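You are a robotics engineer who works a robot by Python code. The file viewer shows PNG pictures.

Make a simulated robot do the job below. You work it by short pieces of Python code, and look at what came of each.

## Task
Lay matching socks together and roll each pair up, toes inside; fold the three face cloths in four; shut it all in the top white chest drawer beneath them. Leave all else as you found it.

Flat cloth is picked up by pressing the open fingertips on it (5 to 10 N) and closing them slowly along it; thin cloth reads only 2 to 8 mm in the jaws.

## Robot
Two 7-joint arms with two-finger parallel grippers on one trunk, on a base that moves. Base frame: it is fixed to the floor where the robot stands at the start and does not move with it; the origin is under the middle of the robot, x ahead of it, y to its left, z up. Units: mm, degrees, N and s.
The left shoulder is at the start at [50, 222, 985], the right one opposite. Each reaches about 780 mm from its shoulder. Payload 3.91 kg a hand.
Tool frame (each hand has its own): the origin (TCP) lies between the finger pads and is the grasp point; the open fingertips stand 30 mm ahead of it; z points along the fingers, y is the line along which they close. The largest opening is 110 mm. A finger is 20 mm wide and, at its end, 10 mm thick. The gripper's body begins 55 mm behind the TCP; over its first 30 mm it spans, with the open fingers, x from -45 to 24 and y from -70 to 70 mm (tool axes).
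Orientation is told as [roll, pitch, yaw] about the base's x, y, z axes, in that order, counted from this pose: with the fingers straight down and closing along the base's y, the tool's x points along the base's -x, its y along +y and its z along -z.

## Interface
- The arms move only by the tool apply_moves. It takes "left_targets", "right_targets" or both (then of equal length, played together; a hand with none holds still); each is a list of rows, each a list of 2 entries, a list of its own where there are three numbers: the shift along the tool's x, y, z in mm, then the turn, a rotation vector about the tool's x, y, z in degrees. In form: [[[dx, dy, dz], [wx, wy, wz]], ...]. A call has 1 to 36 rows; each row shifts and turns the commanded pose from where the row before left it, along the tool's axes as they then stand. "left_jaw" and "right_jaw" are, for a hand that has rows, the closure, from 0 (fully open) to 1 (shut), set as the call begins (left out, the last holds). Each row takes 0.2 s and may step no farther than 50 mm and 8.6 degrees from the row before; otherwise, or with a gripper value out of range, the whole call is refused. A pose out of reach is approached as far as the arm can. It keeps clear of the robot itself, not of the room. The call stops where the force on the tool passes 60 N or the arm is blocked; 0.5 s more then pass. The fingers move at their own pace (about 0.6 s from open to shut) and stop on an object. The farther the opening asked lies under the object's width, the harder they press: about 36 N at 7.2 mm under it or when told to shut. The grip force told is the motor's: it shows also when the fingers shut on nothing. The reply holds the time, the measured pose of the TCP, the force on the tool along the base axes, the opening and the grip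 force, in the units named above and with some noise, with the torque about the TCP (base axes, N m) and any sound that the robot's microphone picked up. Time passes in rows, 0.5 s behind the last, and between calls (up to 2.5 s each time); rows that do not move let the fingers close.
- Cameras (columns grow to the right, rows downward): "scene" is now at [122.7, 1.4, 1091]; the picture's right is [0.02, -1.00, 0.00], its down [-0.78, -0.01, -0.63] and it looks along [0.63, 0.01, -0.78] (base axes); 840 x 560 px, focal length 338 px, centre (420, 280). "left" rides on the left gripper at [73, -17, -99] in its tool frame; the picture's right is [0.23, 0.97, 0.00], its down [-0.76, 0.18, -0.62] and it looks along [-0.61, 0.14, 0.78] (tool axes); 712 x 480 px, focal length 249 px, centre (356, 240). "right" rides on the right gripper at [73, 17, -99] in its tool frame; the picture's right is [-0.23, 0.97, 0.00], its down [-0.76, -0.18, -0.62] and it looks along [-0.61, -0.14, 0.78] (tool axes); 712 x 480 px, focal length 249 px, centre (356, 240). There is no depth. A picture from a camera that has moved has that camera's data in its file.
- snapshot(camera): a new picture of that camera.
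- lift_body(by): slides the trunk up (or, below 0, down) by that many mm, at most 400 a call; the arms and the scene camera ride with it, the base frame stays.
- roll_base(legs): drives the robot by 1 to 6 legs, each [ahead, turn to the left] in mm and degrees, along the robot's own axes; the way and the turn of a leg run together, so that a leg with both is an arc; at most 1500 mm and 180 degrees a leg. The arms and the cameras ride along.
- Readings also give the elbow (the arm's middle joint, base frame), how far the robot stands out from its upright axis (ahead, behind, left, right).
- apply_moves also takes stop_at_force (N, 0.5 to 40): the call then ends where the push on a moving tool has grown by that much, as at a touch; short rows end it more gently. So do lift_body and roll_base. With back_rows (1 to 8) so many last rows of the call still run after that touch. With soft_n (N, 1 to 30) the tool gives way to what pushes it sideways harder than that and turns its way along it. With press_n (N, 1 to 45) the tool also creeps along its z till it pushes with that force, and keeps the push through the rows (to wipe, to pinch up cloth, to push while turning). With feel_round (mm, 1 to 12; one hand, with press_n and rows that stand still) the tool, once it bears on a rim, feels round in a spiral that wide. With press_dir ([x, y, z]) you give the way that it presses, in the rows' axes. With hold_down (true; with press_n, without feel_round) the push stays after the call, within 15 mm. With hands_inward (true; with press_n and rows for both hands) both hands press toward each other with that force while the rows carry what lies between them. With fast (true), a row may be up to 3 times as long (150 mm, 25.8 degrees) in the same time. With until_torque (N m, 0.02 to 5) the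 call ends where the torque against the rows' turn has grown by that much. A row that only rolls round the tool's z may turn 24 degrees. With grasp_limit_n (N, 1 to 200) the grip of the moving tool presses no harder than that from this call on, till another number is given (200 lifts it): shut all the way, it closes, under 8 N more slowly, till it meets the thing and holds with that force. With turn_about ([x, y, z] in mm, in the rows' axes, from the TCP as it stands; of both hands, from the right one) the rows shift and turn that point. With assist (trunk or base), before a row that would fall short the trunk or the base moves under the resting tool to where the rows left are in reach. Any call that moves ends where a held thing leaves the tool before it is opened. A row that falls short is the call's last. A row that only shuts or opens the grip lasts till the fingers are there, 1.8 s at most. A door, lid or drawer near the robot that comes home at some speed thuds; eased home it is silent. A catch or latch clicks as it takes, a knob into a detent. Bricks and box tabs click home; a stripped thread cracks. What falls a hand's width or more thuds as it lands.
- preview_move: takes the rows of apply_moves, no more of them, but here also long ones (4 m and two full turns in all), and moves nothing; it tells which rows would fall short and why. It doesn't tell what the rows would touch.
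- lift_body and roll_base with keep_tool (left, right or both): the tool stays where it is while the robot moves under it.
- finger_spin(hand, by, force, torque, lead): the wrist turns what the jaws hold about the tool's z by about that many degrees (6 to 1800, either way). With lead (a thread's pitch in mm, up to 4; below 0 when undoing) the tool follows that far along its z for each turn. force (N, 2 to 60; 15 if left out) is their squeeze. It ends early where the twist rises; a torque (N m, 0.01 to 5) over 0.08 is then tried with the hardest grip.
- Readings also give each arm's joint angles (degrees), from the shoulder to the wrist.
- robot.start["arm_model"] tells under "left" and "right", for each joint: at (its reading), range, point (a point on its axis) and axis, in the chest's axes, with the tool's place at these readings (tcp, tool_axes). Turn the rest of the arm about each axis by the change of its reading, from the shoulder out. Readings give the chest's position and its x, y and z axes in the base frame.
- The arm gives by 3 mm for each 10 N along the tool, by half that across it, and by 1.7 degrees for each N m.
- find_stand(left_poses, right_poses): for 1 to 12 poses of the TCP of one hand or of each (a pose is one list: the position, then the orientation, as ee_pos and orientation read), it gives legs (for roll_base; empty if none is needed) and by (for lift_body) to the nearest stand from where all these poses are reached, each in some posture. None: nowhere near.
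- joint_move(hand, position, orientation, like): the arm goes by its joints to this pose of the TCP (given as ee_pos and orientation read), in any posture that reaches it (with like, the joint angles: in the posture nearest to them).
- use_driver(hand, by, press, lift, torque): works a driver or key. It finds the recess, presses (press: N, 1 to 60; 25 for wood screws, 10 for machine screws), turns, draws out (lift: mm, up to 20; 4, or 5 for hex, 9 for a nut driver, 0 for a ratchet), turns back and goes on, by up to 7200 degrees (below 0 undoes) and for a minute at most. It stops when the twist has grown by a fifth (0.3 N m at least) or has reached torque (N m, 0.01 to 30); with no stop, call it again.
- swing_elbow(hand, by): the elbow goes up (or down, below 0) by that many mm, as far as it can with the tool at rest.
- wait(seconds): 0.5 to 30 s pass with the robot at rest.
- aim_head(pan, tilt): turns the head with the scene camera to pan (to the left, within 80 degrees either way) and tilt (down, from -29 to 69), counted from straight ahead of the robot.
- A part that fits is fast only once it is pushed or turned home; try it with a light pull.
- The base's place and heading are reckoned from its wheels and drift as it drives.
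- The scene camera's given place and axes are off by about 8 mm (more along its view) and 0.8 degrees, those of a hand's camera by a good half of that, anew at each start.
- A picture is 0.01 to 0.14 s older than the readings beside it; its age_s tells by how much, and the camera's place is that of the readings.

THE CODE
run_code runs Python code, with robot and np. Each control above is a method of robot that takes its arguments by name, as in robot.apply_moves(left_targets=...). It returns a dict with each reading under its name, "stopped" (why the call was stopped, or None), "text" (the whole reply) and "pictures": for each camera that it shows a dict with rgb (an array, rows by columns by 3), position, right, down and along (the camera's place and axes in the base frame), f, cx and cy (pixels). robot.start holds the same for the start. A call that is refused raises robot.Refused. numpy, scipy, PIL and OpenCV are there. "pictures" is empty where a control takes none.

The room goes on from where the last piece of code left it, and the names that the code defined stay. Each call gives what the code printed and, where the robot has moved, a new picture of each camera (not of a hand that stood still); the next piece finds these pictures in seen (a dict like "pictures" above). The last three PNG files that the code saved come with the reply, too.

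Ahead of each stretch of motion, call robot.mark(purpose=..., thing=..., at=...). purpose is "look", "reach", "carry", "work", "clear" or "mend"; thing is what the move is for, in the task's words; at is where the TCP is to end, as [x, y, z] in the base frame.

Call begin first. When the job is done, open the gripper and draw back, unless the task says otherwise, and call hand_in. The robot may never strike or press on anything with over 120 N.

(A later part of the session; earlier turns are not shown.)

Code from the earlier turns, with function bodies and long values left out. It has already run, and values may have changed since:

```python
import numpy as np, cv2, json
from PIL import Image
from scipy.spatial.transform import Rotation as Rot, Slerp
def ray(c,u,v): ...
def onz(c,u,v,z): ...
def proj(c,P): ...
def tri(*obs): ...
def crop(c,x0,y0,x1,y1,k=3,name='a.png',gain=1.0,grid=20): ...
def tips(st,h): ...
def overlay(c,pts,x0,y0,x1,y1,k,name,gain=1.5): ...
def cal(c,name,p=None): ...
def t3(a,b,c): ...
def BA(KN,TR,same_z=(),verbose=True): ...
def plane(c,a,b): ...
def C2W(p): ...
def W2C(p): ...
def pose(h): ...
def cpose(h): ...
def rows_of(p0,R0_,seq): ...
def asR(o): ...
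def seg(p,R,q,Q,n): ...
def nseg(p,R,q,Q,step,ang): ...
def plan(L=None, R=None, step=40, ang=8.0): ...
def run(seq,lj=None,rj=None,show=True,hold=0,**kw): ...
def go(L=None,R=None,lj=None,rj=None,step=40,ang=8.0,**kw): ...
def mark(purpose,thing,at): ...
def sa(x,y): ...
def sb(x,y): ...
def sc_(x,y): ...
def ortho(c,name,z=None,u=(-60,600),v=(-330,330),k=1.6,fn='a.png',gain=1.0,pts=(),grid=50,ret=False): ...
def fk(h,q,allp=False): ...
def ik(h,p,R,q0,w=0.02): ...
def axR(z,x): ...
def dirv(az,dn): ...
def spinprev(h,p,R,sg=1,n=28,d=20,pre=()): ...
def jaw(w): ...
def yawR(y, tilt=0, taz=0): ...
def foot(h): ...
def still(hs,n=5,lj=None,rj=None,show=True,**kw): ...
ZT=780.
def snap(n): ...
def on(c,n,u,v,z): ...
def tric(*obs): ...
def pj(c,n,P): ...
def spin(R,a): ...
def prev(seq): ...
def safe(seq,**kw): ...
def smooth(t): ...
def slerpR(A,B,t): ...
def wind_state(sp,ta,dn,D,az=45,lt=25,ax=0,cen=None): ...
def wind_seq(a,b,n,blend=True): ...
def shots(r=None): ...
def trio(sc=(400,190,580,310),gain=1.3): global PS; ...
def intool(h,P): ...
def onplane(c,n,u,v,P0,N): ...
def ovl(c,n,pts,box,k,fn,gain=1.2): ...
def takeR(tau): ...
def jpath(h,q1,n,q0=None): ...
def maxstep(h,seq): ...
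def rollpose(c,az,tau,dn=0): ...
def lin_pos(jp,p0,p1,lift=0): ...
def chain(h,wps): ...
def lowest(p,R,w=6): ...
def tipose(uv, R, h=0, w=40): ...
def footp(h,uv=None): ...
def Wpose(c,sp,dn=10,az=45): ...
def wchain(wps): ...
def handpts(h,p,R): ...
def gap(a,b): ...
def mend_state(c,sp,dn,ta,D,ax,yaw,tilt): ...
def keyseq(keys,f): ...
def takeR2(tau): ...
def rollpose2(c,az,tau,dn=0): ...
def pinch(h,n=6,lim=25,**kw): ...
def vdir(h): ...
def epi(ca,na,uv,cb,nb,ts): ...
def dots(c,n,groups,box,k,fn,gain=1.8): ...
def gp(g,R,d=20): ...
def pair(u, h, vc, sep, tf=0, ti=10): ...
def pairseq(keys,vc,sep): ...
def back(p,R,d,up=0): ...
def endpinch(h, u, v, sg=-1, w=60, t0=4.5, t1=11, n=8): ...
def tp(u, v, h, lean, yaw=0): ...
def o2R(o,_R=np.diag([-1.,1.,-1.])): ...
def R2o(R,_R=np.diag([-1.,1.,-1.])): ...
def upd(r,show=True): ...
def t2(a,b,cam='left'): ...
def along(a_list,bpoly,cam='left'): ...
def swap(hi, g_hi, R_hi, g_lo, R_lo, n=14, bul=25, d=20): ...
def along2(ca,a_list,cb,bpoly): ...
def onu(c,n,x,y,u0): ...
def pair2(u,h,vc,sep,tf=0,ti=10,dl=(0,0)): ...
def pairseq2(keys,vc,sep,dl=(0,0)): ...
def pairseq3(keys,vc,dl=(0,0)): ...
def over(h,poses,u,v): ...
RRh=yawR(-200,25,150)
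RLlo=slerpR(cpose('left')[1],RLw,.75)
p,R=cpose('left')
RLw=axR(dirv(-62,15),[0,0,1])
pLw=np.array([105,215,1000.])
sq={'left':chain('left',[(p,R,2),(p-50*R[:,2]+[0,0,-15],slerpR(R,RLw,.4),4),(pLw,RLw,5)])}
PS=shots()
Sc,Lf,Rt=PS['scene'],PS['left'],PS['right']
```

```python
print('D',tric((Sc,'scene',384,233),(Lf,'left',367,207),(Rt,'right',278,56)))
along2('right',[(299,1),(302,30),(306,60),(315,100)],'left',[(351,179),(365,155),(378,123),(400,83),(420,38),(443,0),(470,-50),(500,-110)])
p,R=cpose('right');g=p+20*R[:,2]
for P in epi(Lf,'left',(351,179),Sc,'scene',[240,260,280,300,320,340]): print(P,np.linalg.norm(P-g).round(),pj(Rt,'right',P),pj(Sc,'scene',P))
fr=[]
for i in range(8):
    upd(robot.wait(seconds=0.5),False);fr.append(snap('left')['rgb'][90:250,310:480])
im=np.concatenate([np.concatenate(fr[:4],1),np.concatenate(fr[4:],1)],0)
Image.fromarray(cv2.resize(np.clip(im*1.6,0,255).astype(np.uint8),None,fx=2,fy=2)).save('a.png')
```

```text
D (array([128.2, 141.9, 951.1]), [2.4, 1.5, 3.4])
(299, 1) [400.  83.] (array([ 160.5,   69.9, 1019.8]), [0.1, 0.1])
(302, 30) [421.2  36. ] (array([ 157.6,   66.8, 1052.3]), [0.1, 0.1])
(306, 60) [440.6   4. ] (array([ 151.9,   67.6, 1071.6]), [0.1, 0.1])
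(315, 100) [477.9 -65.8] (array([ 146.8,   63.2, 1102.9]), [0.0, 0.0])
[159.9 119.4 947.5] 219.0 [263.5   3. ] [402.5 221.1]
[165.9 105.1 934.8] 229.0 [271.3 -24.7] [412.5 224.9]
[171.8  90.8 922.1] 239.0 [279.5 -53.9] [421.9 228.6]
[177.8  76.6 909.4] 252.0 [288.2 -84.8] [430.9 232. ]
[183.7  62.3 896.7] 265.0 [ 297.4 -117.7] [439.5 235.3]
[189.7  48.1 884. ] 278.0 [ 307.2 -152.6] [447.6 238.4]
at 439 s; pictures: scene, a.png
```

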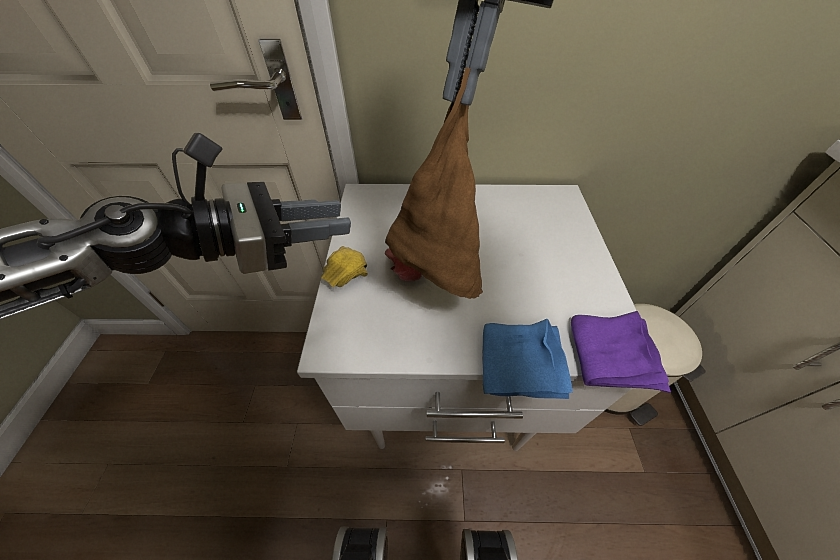

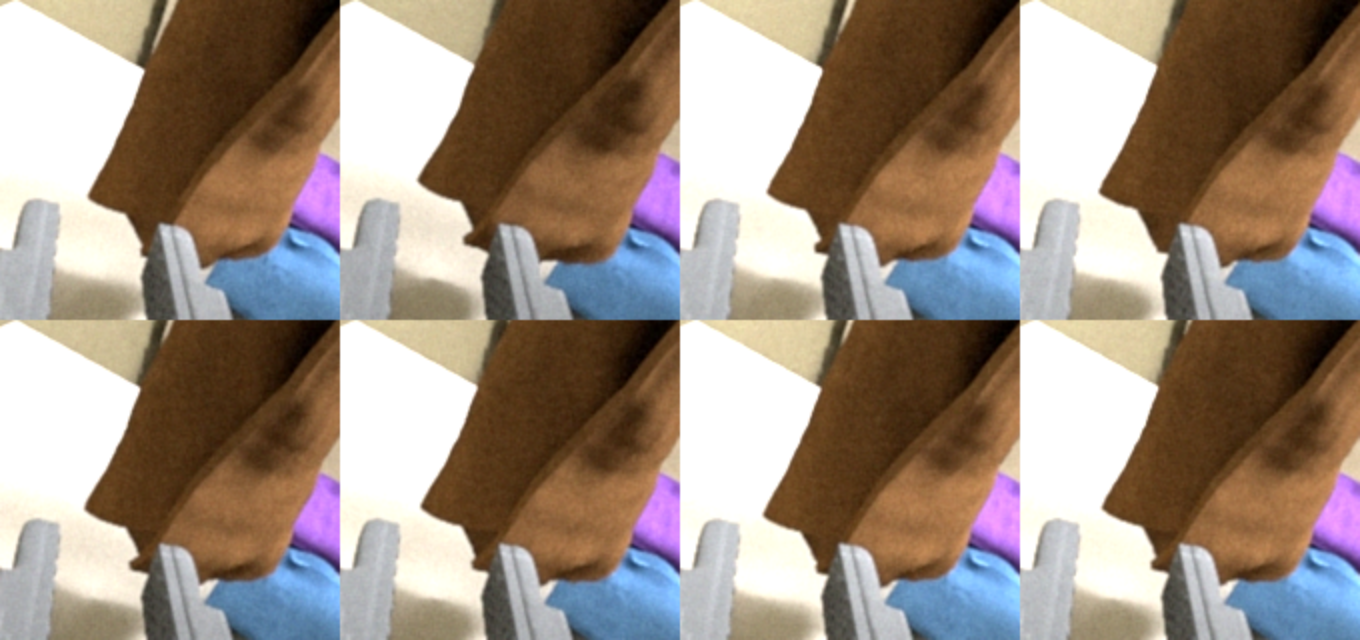

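```python
def ease(h,p1,R1_,n):
    p,R=cpose(h);return [(p+(np.array(p1)-p)*t,slerpR(R,R1_,t)) for t in (1-np.cos(np.pi*np.arange(1,n+1)/n))/2]
Rg=yawR(-140,23,210)
RL=axR(dirv(-70,20),[0,0,1]);pL=np.array([116,111,950.])-92*RL[:,2]
sq={'right':ease('right',*gp((122,40,1155),Rg),18),'left':ease('left',pL,RL,18)}
mark('reach','brown face cloth',pL)
safe(sq,hold=3)
```

```text
t 443.0 stopped None
  left c [ 86.3 192.4 980.9] o [ -0.9  70.  109.2] F [2.9, -2.4, -0.7] open 28.3 gf 0.1 q [58, 64, -77, 114, -50, 22, -65]
  right c [ 129.    43.9 1173.2] o [  -4.4  -22.8 -139.2] F [3.5, 0.4, -0.9] open 3.1 gf 22.0 q [123, -12, -139, 35, -26, 115, -7]
at 443 s; pictures: scene, right, left
```

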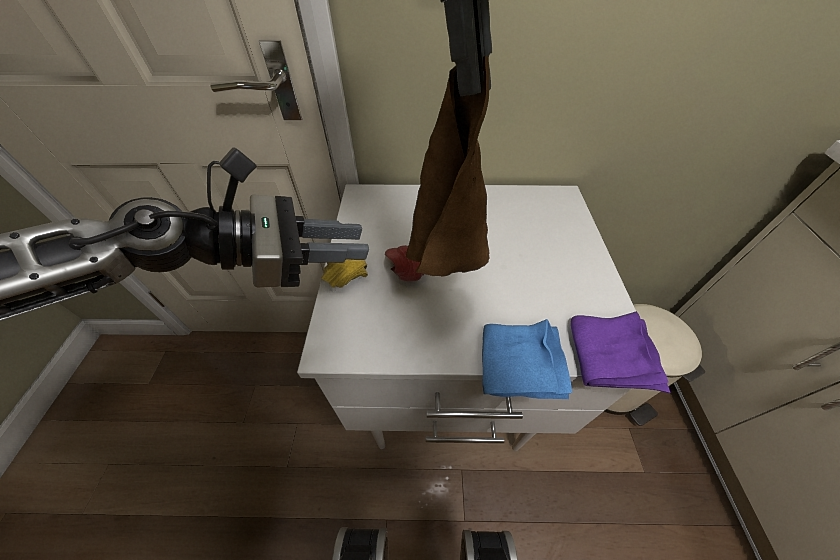

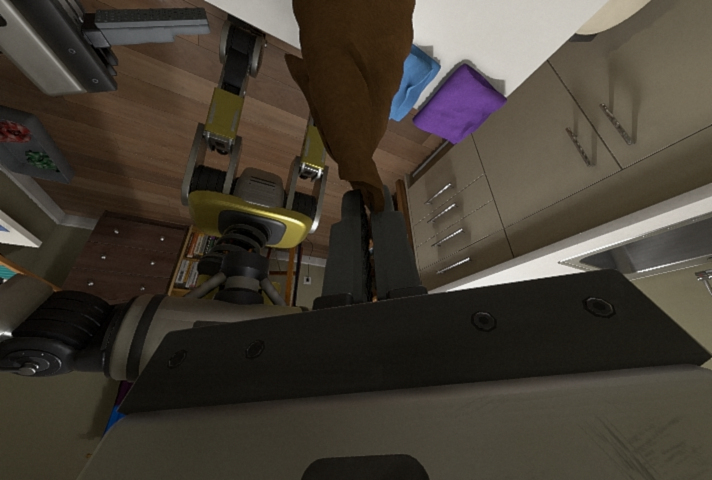

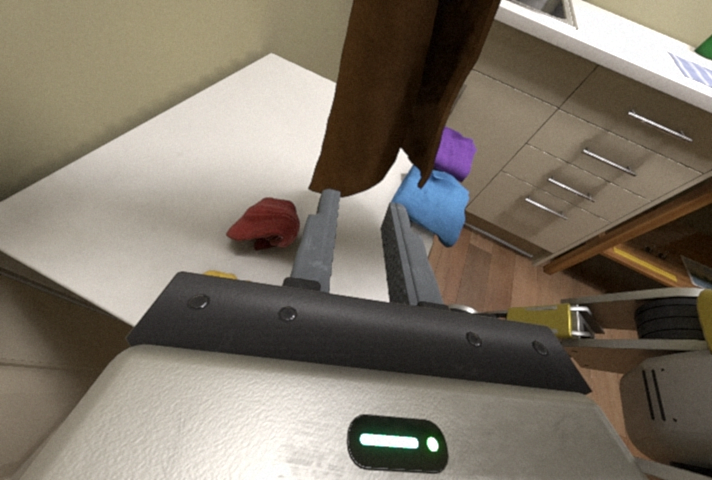

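```python
PS=shots();Sc,Lf,Rt=PS['scene'],PS['left'],PS['right']
crop(PS['scene'],320,130,520,320,k=5,name='a.png',gain=1.8,grid=10)
crop(PS['left'],290,20,540,260,k=4,name='b.png',gain=1.8,grid=10)
crop(PS['right'],220,0,460,230,k=4,name='c.png',gain=2,grid=10)
```

```text
at 444 s; pictures: a.png, b.png, c.png
```

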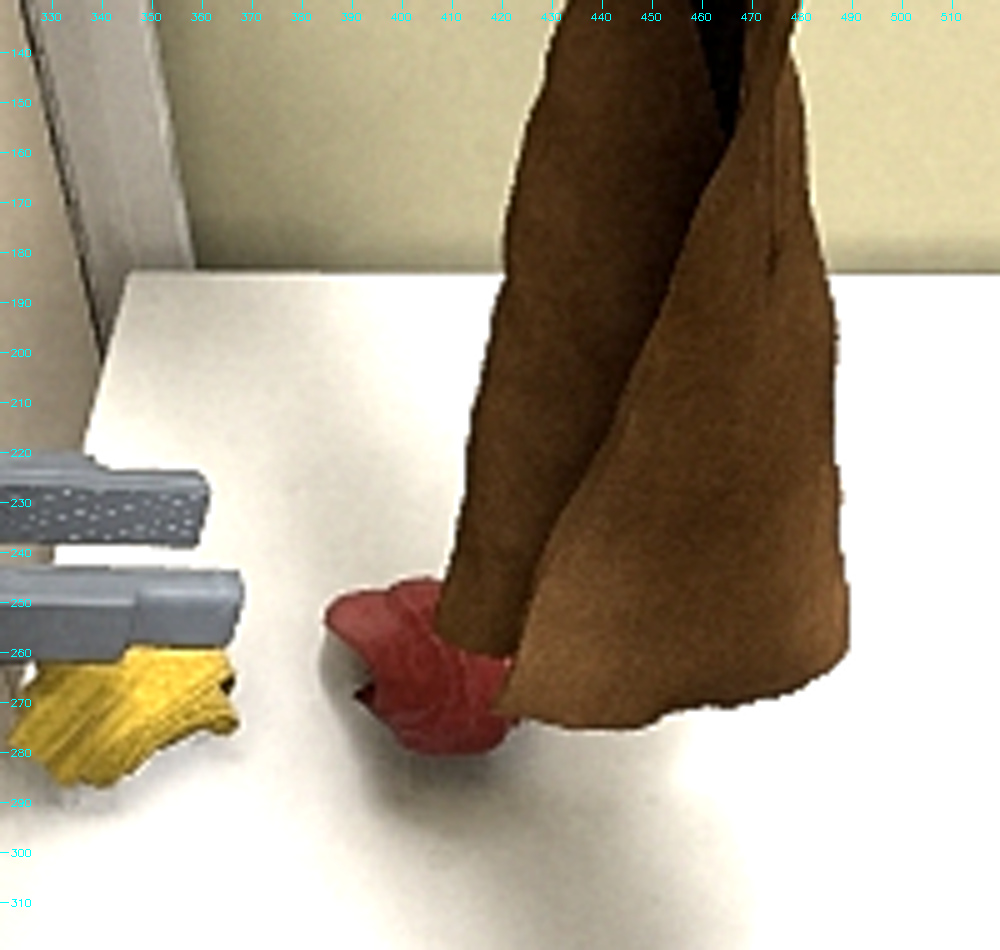

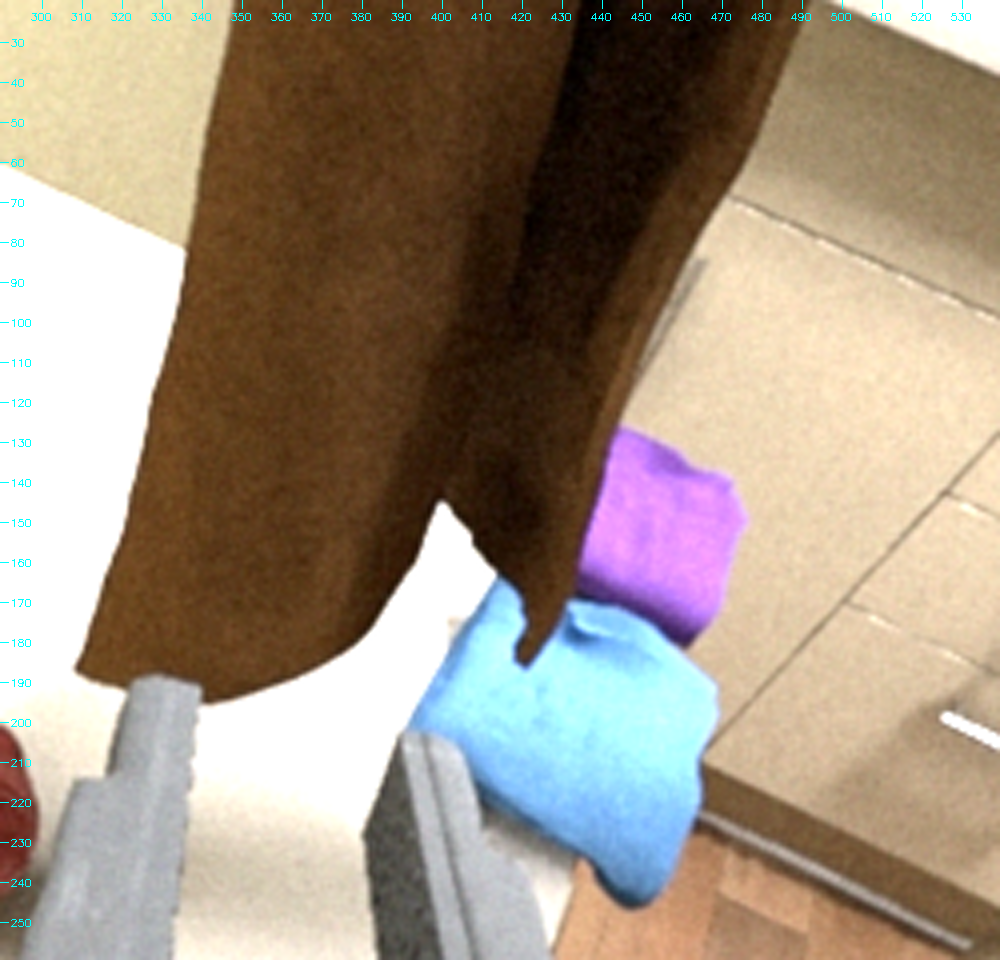

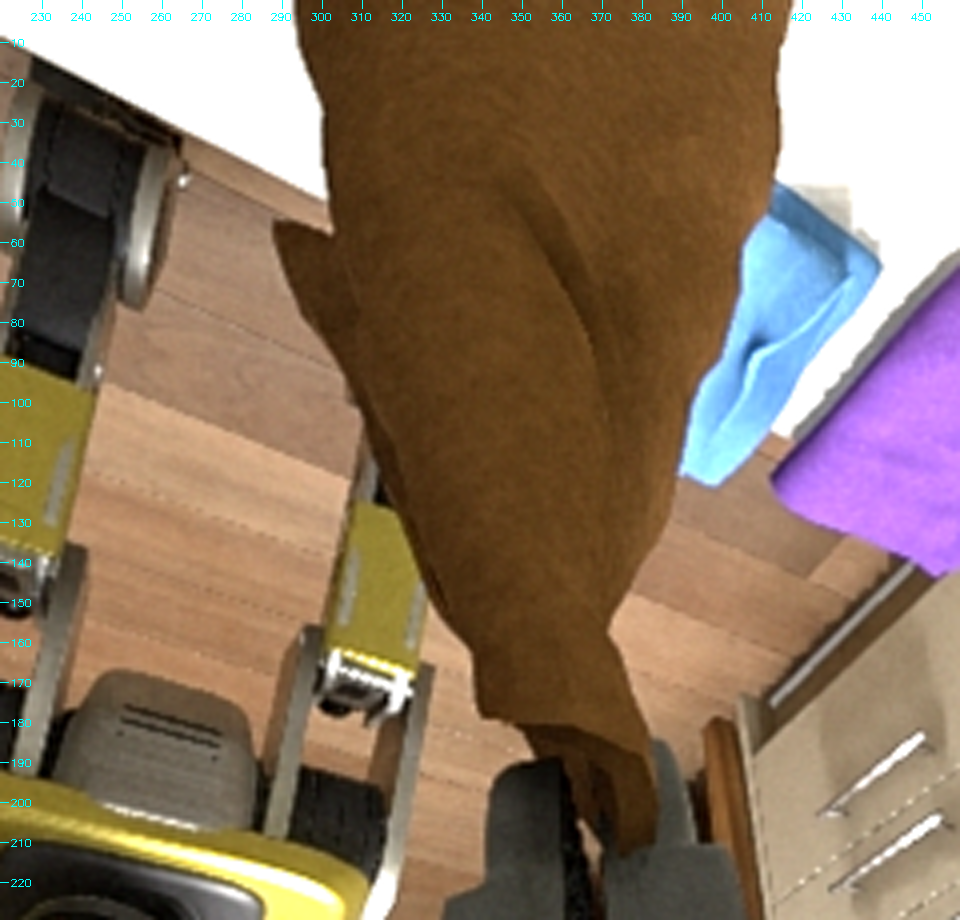

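```python
print('A',tric((Sc,'scene',407,257),(Lf,'left',308,187)),'D',tric((Sc,'scene',419,272),(Lf,'left',420,186),(Rt,'right',288,55)))
along2('left',[(315,165),(324,135),(332,100),(341,50)],'scene',[(407,257),(411,235),(415,210),(421,178),(427,150),(435,125)])
along2('left',[(320,191),(332,194),(345,195)],'scene',[(407,257),(415,259),(423,261),(440,265)])
for uv in[(378,180),(400,145)]:
    for P in epi(Lf,'left',uv,Sc,'scene',[240,280,320,360]): print(uv,P,pj(Sc,'scene',P))
```

```text
A (array([155.8, 110.5, 890.3]), [10.8, 10.8]) D (array([ 65.9,  93. , 946. ]), [1.6, 2.0, 0.8])
(315, 165) [411.4 232.4] (array([157.5, 106.6, 929.1]), [0.1, 0.1])
(324, 135) [413.5 219.2] (array([153.8, 102.5, 958.9]), [0.5, 0.5])
(332, 100) [415.9 204.9] (array([152.4,  98.5, 985.9]), [0.6, 0.6])
(341, 50) [419.4 186.4] (array([ 152.9,   93.5, 1015.5]), [0.3, 0.3])
(320, 191) [440. 265.] (array([170.2,  59.2, 841.5]), [0.8, 0.8])
(332, 194) [426.6 261.8] (array([145.4,  83. , 876. ]), [0.1, 0.1])
(345, 195) [416.7 259.4] (array([126.6,  98.3, 901.9]), [0.0, 0.0])
(378, 180) [103.2  84.  925. ] [426.  260.6]
(378, 180) [106.6  54.7 898. ] [445.5 271.3]
(378, 180) [110.   25.4 871. ] [463.3 281. ]
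(378, 180) [113.4  -3.9 844. ] [479.7 289.9]
(400, 145) [ 98.8  61.8 952.6] [442.6 249.4]
(400, 145) [101.6  28.7 930.2] [465.2 259.3]
(400, 145) [104.3  -4.3 907.8] [486.2 268.4]
(400, 145) [107.  -37.3 885.4] [505.6 276.9]
at 444 s; pictures: none, as the robot has not moved
```

```python
def avg(n,k=4):
    cs=[snap(n) for _ in range(k)];c=dict(cs[-1]);c['rgb']=np.mean([x['rgb'].astype(float) for x in cs],0);return c
def gcrop(c,x0,y0,x1,y1,k,name,g=0.55,grid=10):
    d=dict(c);d['rgb']=(255*(np.clip(np.array(c['rgb'],float),0,255)/255)**g).astype(np.uint8);crop(d,x0,y0,x1,y1,k=k,name=name,gain=1.0,grid=grid)
PS=shots();Sc,Lf,Rt=PS['scene'],PS['left'],PS['right']
gcrop(Sc,380,40,520,300,5,'a.png');gcrop(Lf,290,0,510,220,5,'b.png');gcrop(Rt,270,0,440,230,5,'c.png')
```

```text
at 444 s; pictures: a.png, b.png, c.png
```

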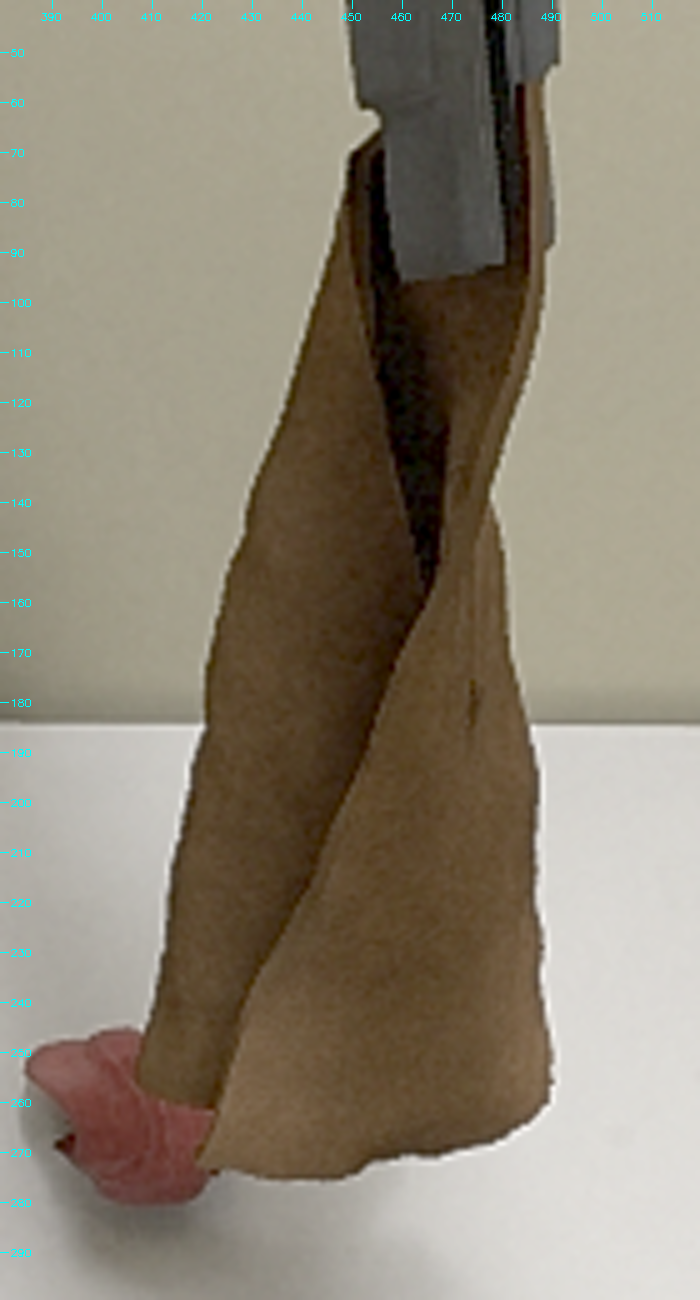

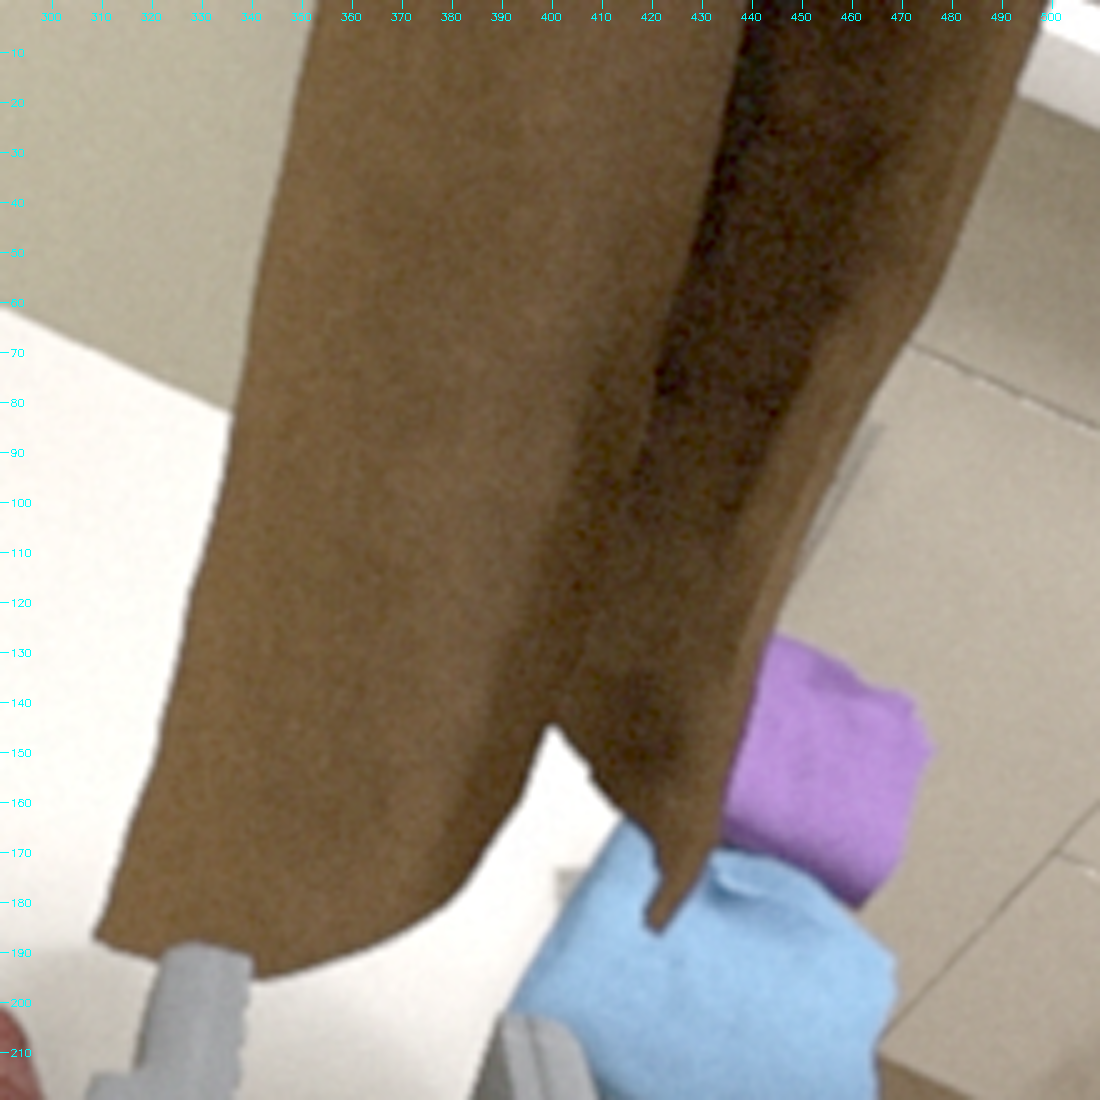

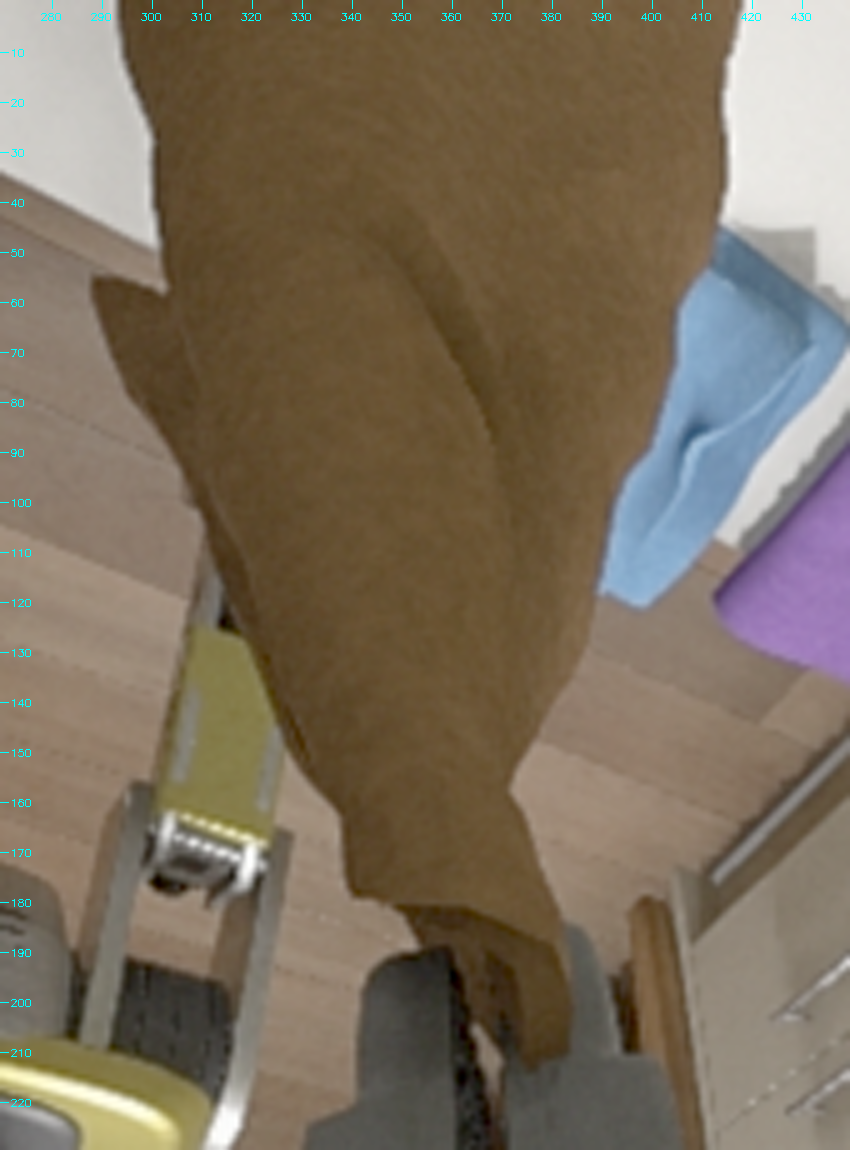

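```python
D,e=tric((Sc,'scene',419,272),(Lf,'left',421,185.5),(Rt,'right',288,55));print(D,e)
along2('scene',[(424,258),(428,240),(440,218)],'left',[(421,185.5),(431,167),(437,140),(445,105),(458,70),(478,35)])
along2('scene',[(428,274),(438,275),(448,275)],'right',[(288,55),(296,57),(304,59),(330,62)])
def dvec(tf): return np.array([np.sin(np.radians(tf)),0,-np.cos(np.radians(tf))])
def sideR(tf,al,be):
    # right hand on a corner with z along the top edge; al: dip in the cloth's plane, be: dip out of it
    R=axR([0,1,0],dvec(tf));R=R@Rot.from_euler('y',al,degrees=True).as_matrix()
    c_=[R@Rot.from_euler('x',s_*be,degrees=True).as_matrix() for s_ in(1,-1)]
    return min(c_,key=lambda Q:Q[2,2])
def bpair(u,h,tf,ti,tfr,al,be,sep,vc=130):
    RL_=Rot.from_euler('y',-tf,degrees=True).as_matrix()@yawR(90,ti,-90)
    return gp((u,vc+sep/2,ZT+h),RL_,16),gp((u,vc-sep/2,ZT+h),sideR(tfr,al,be),16)
BK=[(-22,264,0,6,0,18,0,206),(-26,204,0,6,0,18,0,206),(40,168,0,6,0,20,0,206),(116,112,0,6,0,24,0,206),(158,84,8,6,0,28,0,206),
    (132,104,10,6,10,26,0,206),(90,113,15,6,25,24,8,206),(36,74,28,5,48,20,25,206),(-20,30,46,4,62,16,45,206)]
for k in BK:
    l,r_=bpair(*k);print(k[:2],r_[1][:,2].round(2),round(lowest(*r_)-ZT),over('right',[r_],(-45,105),(-285,-3)),round(gap(l,r_)),ik('right',*r_,[60,50,-80,100,-20,40,80]))
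```

```text
[ 65.7  92.9 946.5] [1.7, 2.0, 0.8]
(424, 258) [431.9 162.7] (array([ 68.6,  86.7, 967.7]), [0.1, 0.1])
(428, 240) [439.9 127.1] (array([ 76.1,  81.8, 992.4]), [0.1, 0.1])
(440, 218) [457.3  71.8] (array([  82.8,   68.1, 1021.5]), [0.0, 0.0])
(428, 274) [300.6  58.2] (array([ 65.3,  81.3, 940.3]), [0.0, 0.0])
(438, 275) [313.6  60.1] (array([ 67.3,  68.1, 936. ]), [0.2, 0.2])
(448, 275) [327.3  61.7] (array([ 70.5,  54.2, 932.4]), [0.0, 0.0])
(-22, 264) [ 0.   0.9 -0.3] 199 981.7461719069103 143 (array([ 76.5,  67.8, -89.8, 128.8, -36.9,  30.3, 109. ]), np.float64(0.007467550938856856), np.float64(0.006339861368136705))
(-26, 204) [ 0.   0.9 -0.3] 139 921.7461719069104 143 (array([ 67.7,  65.9, -92.6, 125.2, -34.8,  27.6,  96. ]), np.float64(0.005856021191636214), np.float64(0.004818991070766782))
(40, 168) [ 0.   0.9 -0.3] 107 889.9394018771657 143 (array([ 66.9,  56.3, -91.6, 107.9, -31.9,  34.3,  91.5]), np.float64(0.002851739865719382), np.float64(0.0026952764931376934))
(116, 112) [ 0.   0.9 -0.4] 59 842.5328805154355 144 (array([ 65.6,  43.2, -91.5,  83.6, -30.8,  43.4,  86.1]), np.float64(0.002214148686503727), np.float64(0.0014162026258481514))
(158, 84) [ 0.   0.9 -0.5] 40 876.141738729184 143 (array([ 66.6,  34.7, -92.6,  68.1, -31.5,  49. ,  84.7]), np.float64(0.006080999075467411), np.float64(0.0026225788328642775))
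(132, 104) [ 0.1  0.9 -0.4] 50 832.8352065170982 144 (array([ 64.8,  42.6, -90.6,  83.1, -33.9,  39. ,  79.1]), np.float64(0.0021620669440006505), np.float64(0.0010730107121826942))
(90, 113) [ 0.   0.9 -0.4] 56 839.0382639805354 141 (array([ 62.3,  48. , -88.7,  93.7, -38.7,  36.7,  69.7]), np.float64(0.000794716947760771), np.float64(0.0008035864106017402))
(36, 74) [-0.1  0.8 -0.5] 37 820.1614160486954 135 (array([ 59.8,  49.5, -91.5,  99.5, -50.4,  36.7,  55.7]), np.float64(0.0014163344421758075), np.float64(0.0012919158044250557))
(-20, 30) [-0.2  0.7 -0.7] 9 812.6953324182007 118 (array([  65.5,   46.7, -102.8,  106.2,  -72.9,   37. ,   65. ]), np.float64(0.004521409701513072), np.float64(0.004391128520785247))
at 444 s; pictures: none, as the robot has not moved
```

```python
RL=axR(dirv(-87,20),[0.15,-0.3,0.94]);pg=D+14*RL[:,0]-2*RL[:,2]
sq={'left':chain('left',[(pg-50*RL[:,2],RL,4),(pg,RL,5)])}
mark('reach','brown face cloth',pg)
safe(sq,lj=jaw(23))
PS=shots();gcrop(PS['left'],280,100,460,300,5,'b.png',g=.7);gcrop(PS['scene'],350,190,510,310,7,'a.png',g=.7)
```

```text
t 446.6 stopped None
  left c [ 67.7  90.1 960.6] o [ 20.8  68.5 115. ] F [2.6, -0.1, -0.8] open 23.5 gf 0.0 q [60, 46, -80, 104, -52, 31, -60]
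  right c [ 129.    44.  1173.2] o [  -4.4  -22.8 -139.3] F [3.4, 0.5, -1.7] open 3.1 gf 21.8 q [123, -12, -139, 35, -26, 115, -7]
at 447 s; pictures: scene, left, b.png, a.png
```

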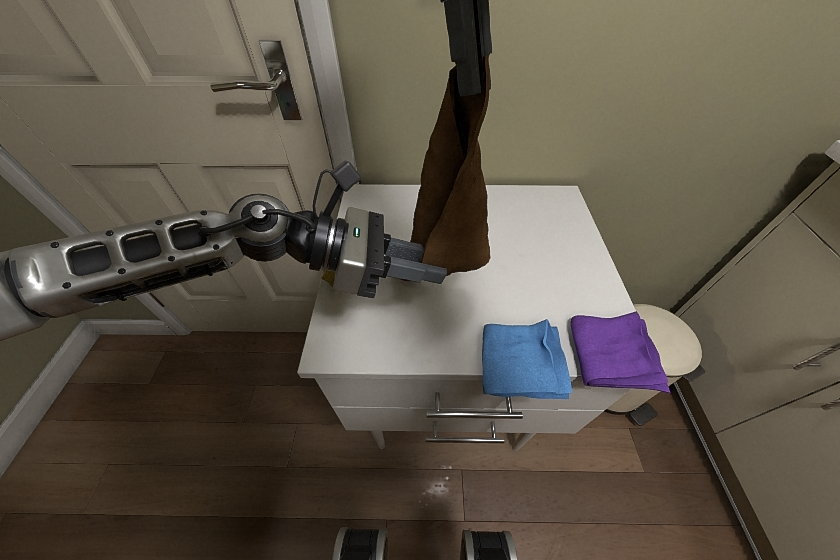

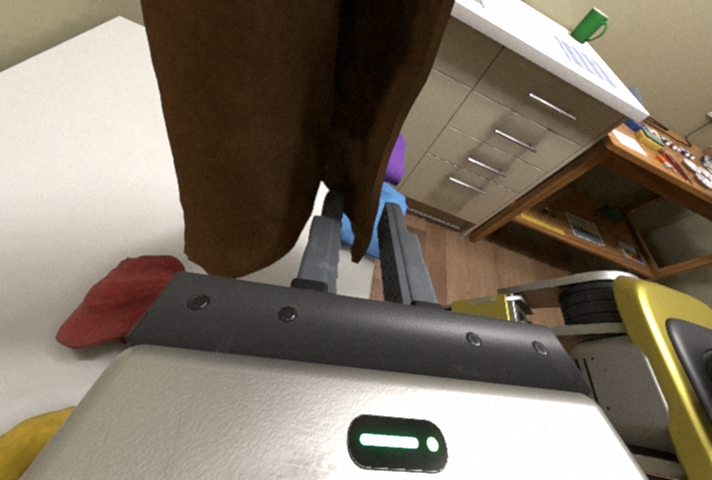

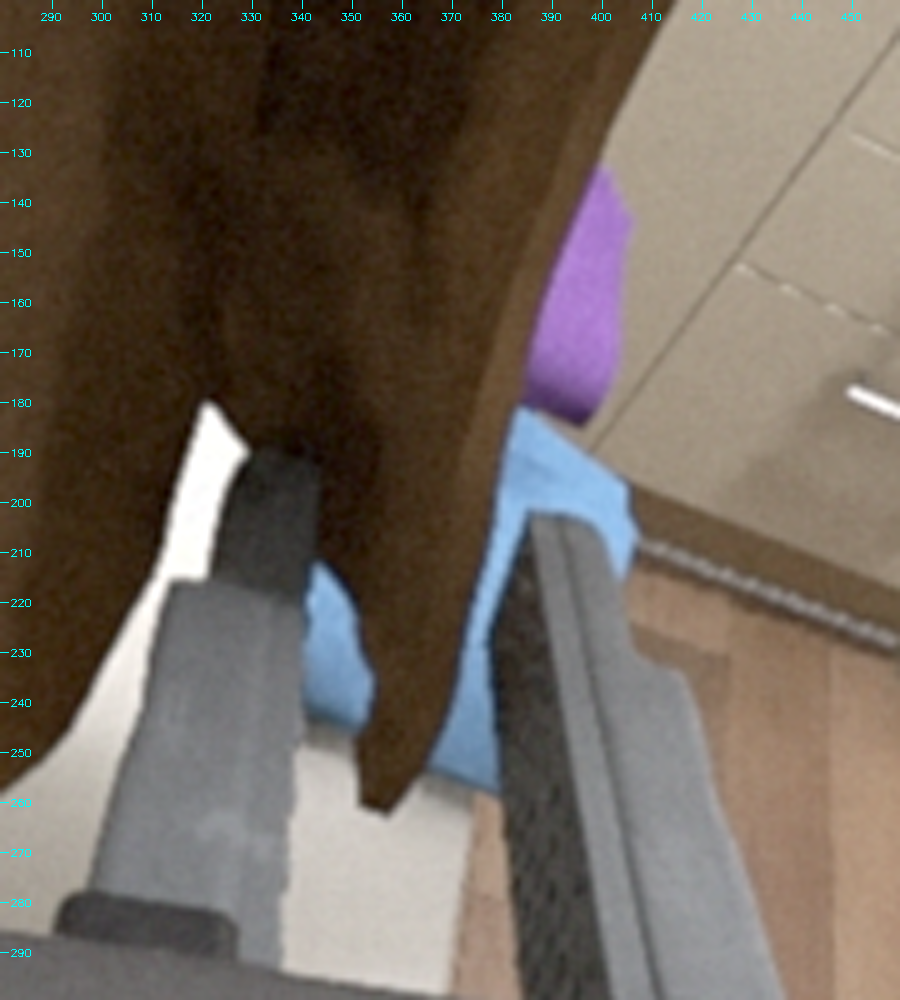

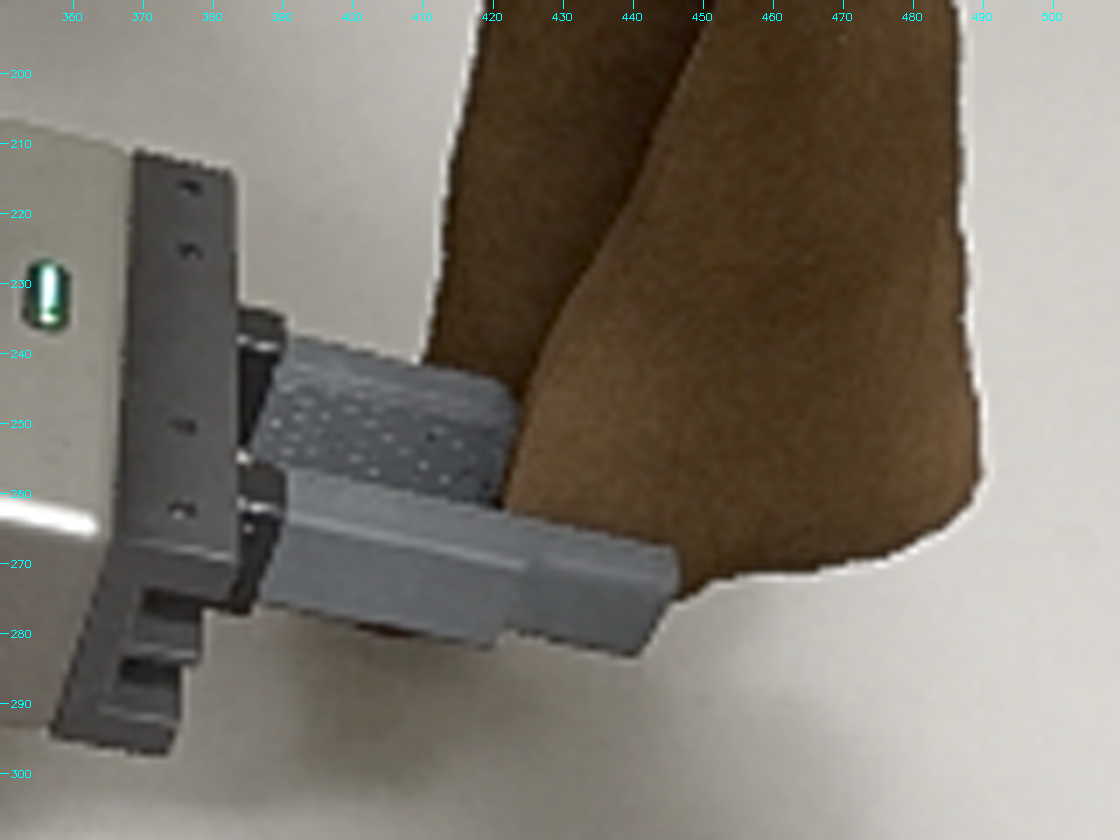

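```python
r=still(['left'],4,lj=1,grasp_limit_n=25)
l,r_=bpair(-18,275,0,6,0,16,0,204)
gl=l[0]+16*l[1][:,2];gr=r_[0]+16*r_[1][:,2]
sq=swap('left',gl,l[1],gr,r_[1],n=26,bul=45,d=16)
print(maxstep('right',sq['right']),maxstep('left',sq['left']),[int(gap(a,b)) for a,b in zip(sq['left'],sq['right'])])
print([int(np.linalg.norm(a[0]+16*a[1][:,2]-b[0]-16*b[1][:,2])) for a,b in zip(sq['left'],sq['right'])],[int(a[0][2]) for a in sq['left']])
print([ (b[1][:,0].round(1),b[1][:,2].round(1)) for b in sq['right'][::5]],prev(sq))
```

```text
t 448.1 stopped None
  left c [ 67.9  90.  960.4] o [ 20.7  68.5 114.9] F [2.7, -0.1, -0.8] open 3.1 gf 22.1 q [60, 46, -80, 104, -52, 31, -60]
  right c [ 129.1   43.9 1173.1] o [  -4.4  -22.8 -139.3] F [3.6, 0.4, -1.7] open 3.1 gf 22.1 q [123, -12, -139, 35, -26, 115, -7]
(np.float64(13.315270048002054), np.float64(5.100017524168235)) (np.float64(11.631248420902441), np.float64(2.489497928036887)) [102, 103, 104, 106, 107, 108, 109, 111, 112, 114, 116, 117, 117, 118, 119, 120, 121, 122, 124, 126, 128, 130, 133, 135, 138, 141]
[213, 212, 212, 212, 211, 211, 210, 210, 210, 209, 209, 209, 208, 208, 208, 207, 207, 206, 206, 206, 205, 205, 205, 204, 204, 204] [967, 975, 982, 990, 997, 1005, 1012, 1019, 1025, 1032, 1037, 1043, 1048, 1052, 1056, 1059, 1062, 1064, 1066, 1068, 1069, 1070, 1070, 1070, 1070, 1070]
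PREVIEW: right hand would fall short: row 2 (row 2: joint 3, 6 at its end (1 is at the shoulder); short by 6.0 mm and 5.0 degrees; another posture of the arm reaches the last pose; with assist the robot looks for a place from which the rows are in reach)
[(array([ 0.7,  0.6, -0.4]), array([-0.4, -0.2, -0.9])), (array([ 0.8,  0.3, -0.5]), array([-0.6,  0.1, -0.8])), (array([ 0.7,  0. , -0.7]), array([-0.6,  0.4, -0.7])), (array([ 0.6, -0.2, -0.8]), array([-0.5,  0.7, -0.5])), (array([ 0.3, -0.3, -0.9]), array([-0.3,  0.9, -0.4])), (array([ 0. , -0.3, -1. ]), array([-0. ,  1. , -0.3]))] False
at 448 s; pictures: scene, left
```

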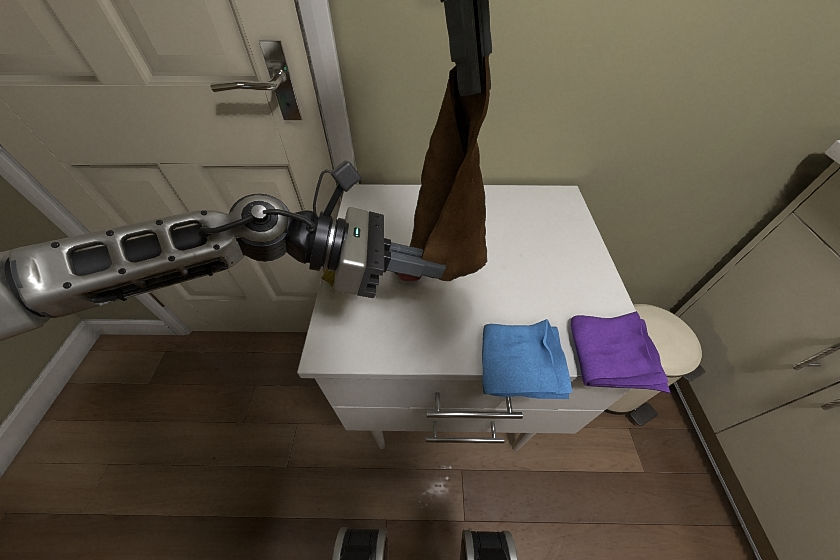

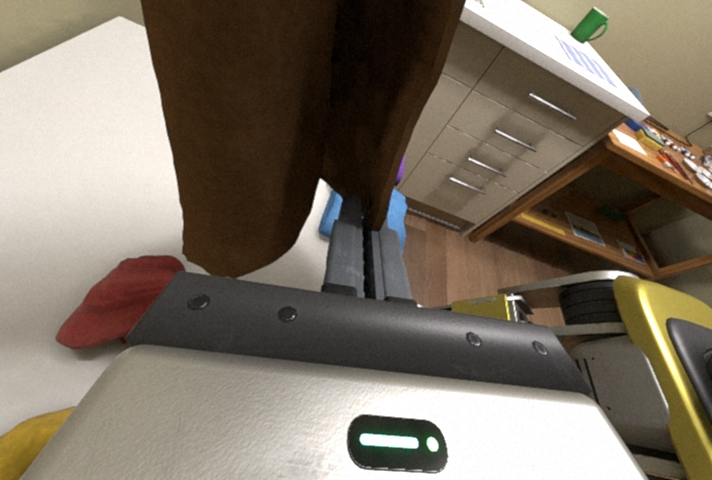

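```python
def leanR(yaw,lv):
    return yawR(yaw,float(np.hypot(*lv)),float(np.degrees(np.arctan2(lv[1],lv[0]))))
n=26;sq=swap('left',gl,l[1],gr,r_[1],n=n,bul=35,d=16)
Rc0=cpose('right')[1];lv0=23*np.array([np.cos(np.radians(210)),np.sin(np.radians(210))]);lv1=np.array([0,74.])
print(np.degrees(Rot.from_matrix(leanR(-270,lv1).T@r_[1]).magnitude()),np.degrees(Rot.from_matrix(leanR(-140,lv0).T@Rc0).magnitude()))
new=[];newl=[]
for t,(pl_,Rl_),(pr_,Rr_) in zip(np.arange(1,n+1)/n,sq['left'],sq['right']):
    g=pr_+16*Rr_[:,2];gl_=pl_+16*Rl_[:,2];e=(gl_-g)/np.linalg.norm(gl_-g)
    Q=leanR(-140-130*t,lv0*(1-t)**2+lv1*t**1.4)
    new.append(gp(g,Q,16));newl.append(gp(gl_-8*np.sin(np.pi*t)*e,Rl_,16))
sq={'left':newl,'right':new}
print(maxstep('right',new),min(gap(a,b) for a,b in zip(newl,new)))
mark('carry','brown face cloth',r_[0])
safe(sq,hold=2)
```

```text
1.5985272950012638e-14 0.32212056162094793
(np.float64(12.423355312998533), np.float64(6.371104275518745)) 101.90256398326424
t 454.1 stopped None
  left c [ -18.   233.8 1070.9] o [ 0.1  6.  89.9] F [2.3, -0.6, -0.6] open 3.1 gf 22.1 q [111, 52, -95, 126, -71, 86, -16]
  right c [ -17.3   11.4 1059.3] o [ -0.4 -73.8  90.5] F [-0.6, -0.6, -1.7] open 3.1 gf 22.6 q [104, 65, -120, 128, -8, 27, 83]
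at 454 s; pictures: scene, right, left
```

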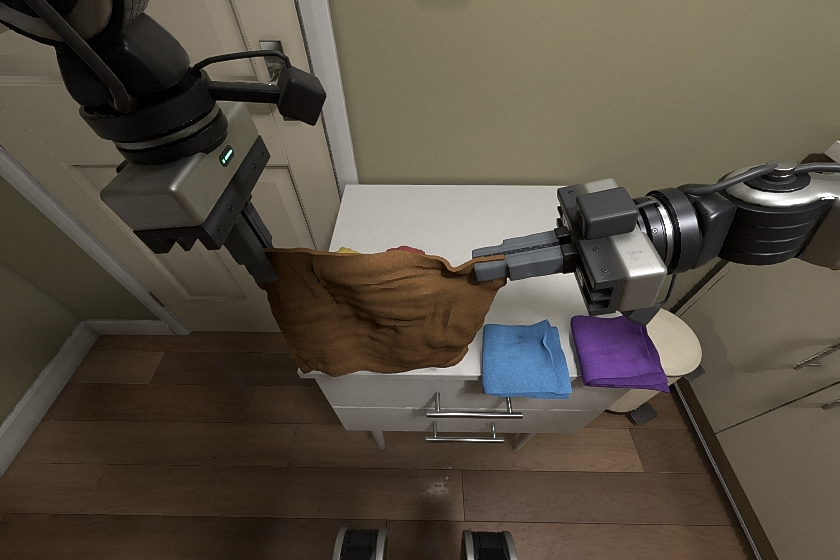

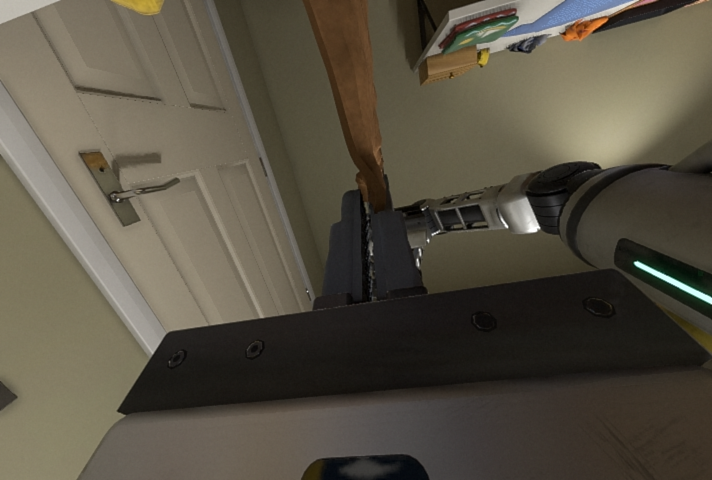

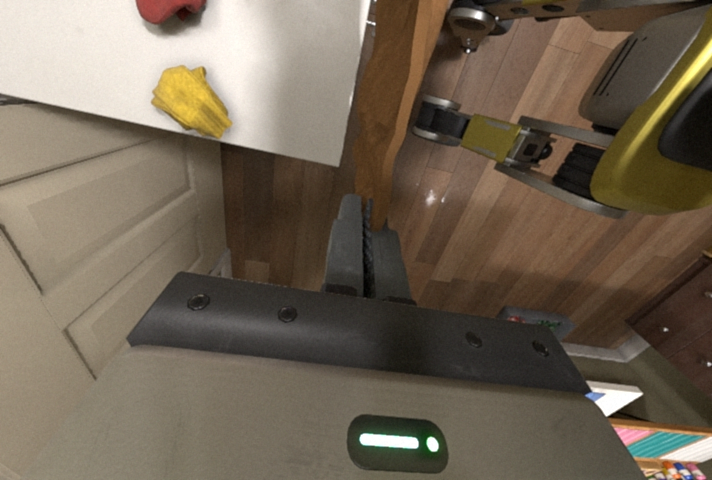

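```python
PS=shots();Sc=PS['scene']
gcrop(Sc,240,230,540,400,4,'a.png',g=.8)
def bseq(keys,sep,vc=130):
    Lw=[];Rw=[]
    for *k,n in keys:
        l,r_=bpair(*k,sep,vc);Lw.append((*l,n));Rw.append((*r_,n))
    return {'left':chain('left',Lw),'right':chain('right',Rw)}
layB=[(-28,204,0,6,0,16,0,4),(40,168,0,6,0,18,0,5),(114,112,0,6,0,22,0,8),(158,84,8,6,0,26,0,5)]
foldB=[(132,104,10,6,10,24,0,3),(90,113,15,6,25,22,8,3),(36,74,28,5,46,18,26,5),(-20,31,44,4,60,14,50,6)]
print(prev(bseq(layB,211)),prev(bseq(layB+foldB,211)))
```

```text
PREVIEW: left hand would fall short: row 33, 34, 35, 36 (row 33: joint 5 at its end (1 is at the shoulder); short by 5.0 mm and 1.0 degrees; another posture of the arm reaches the last pose; with assist the robot looks for a place from which the rows are in reach)
True False
at 456 s; pictures: scene, a.png
```

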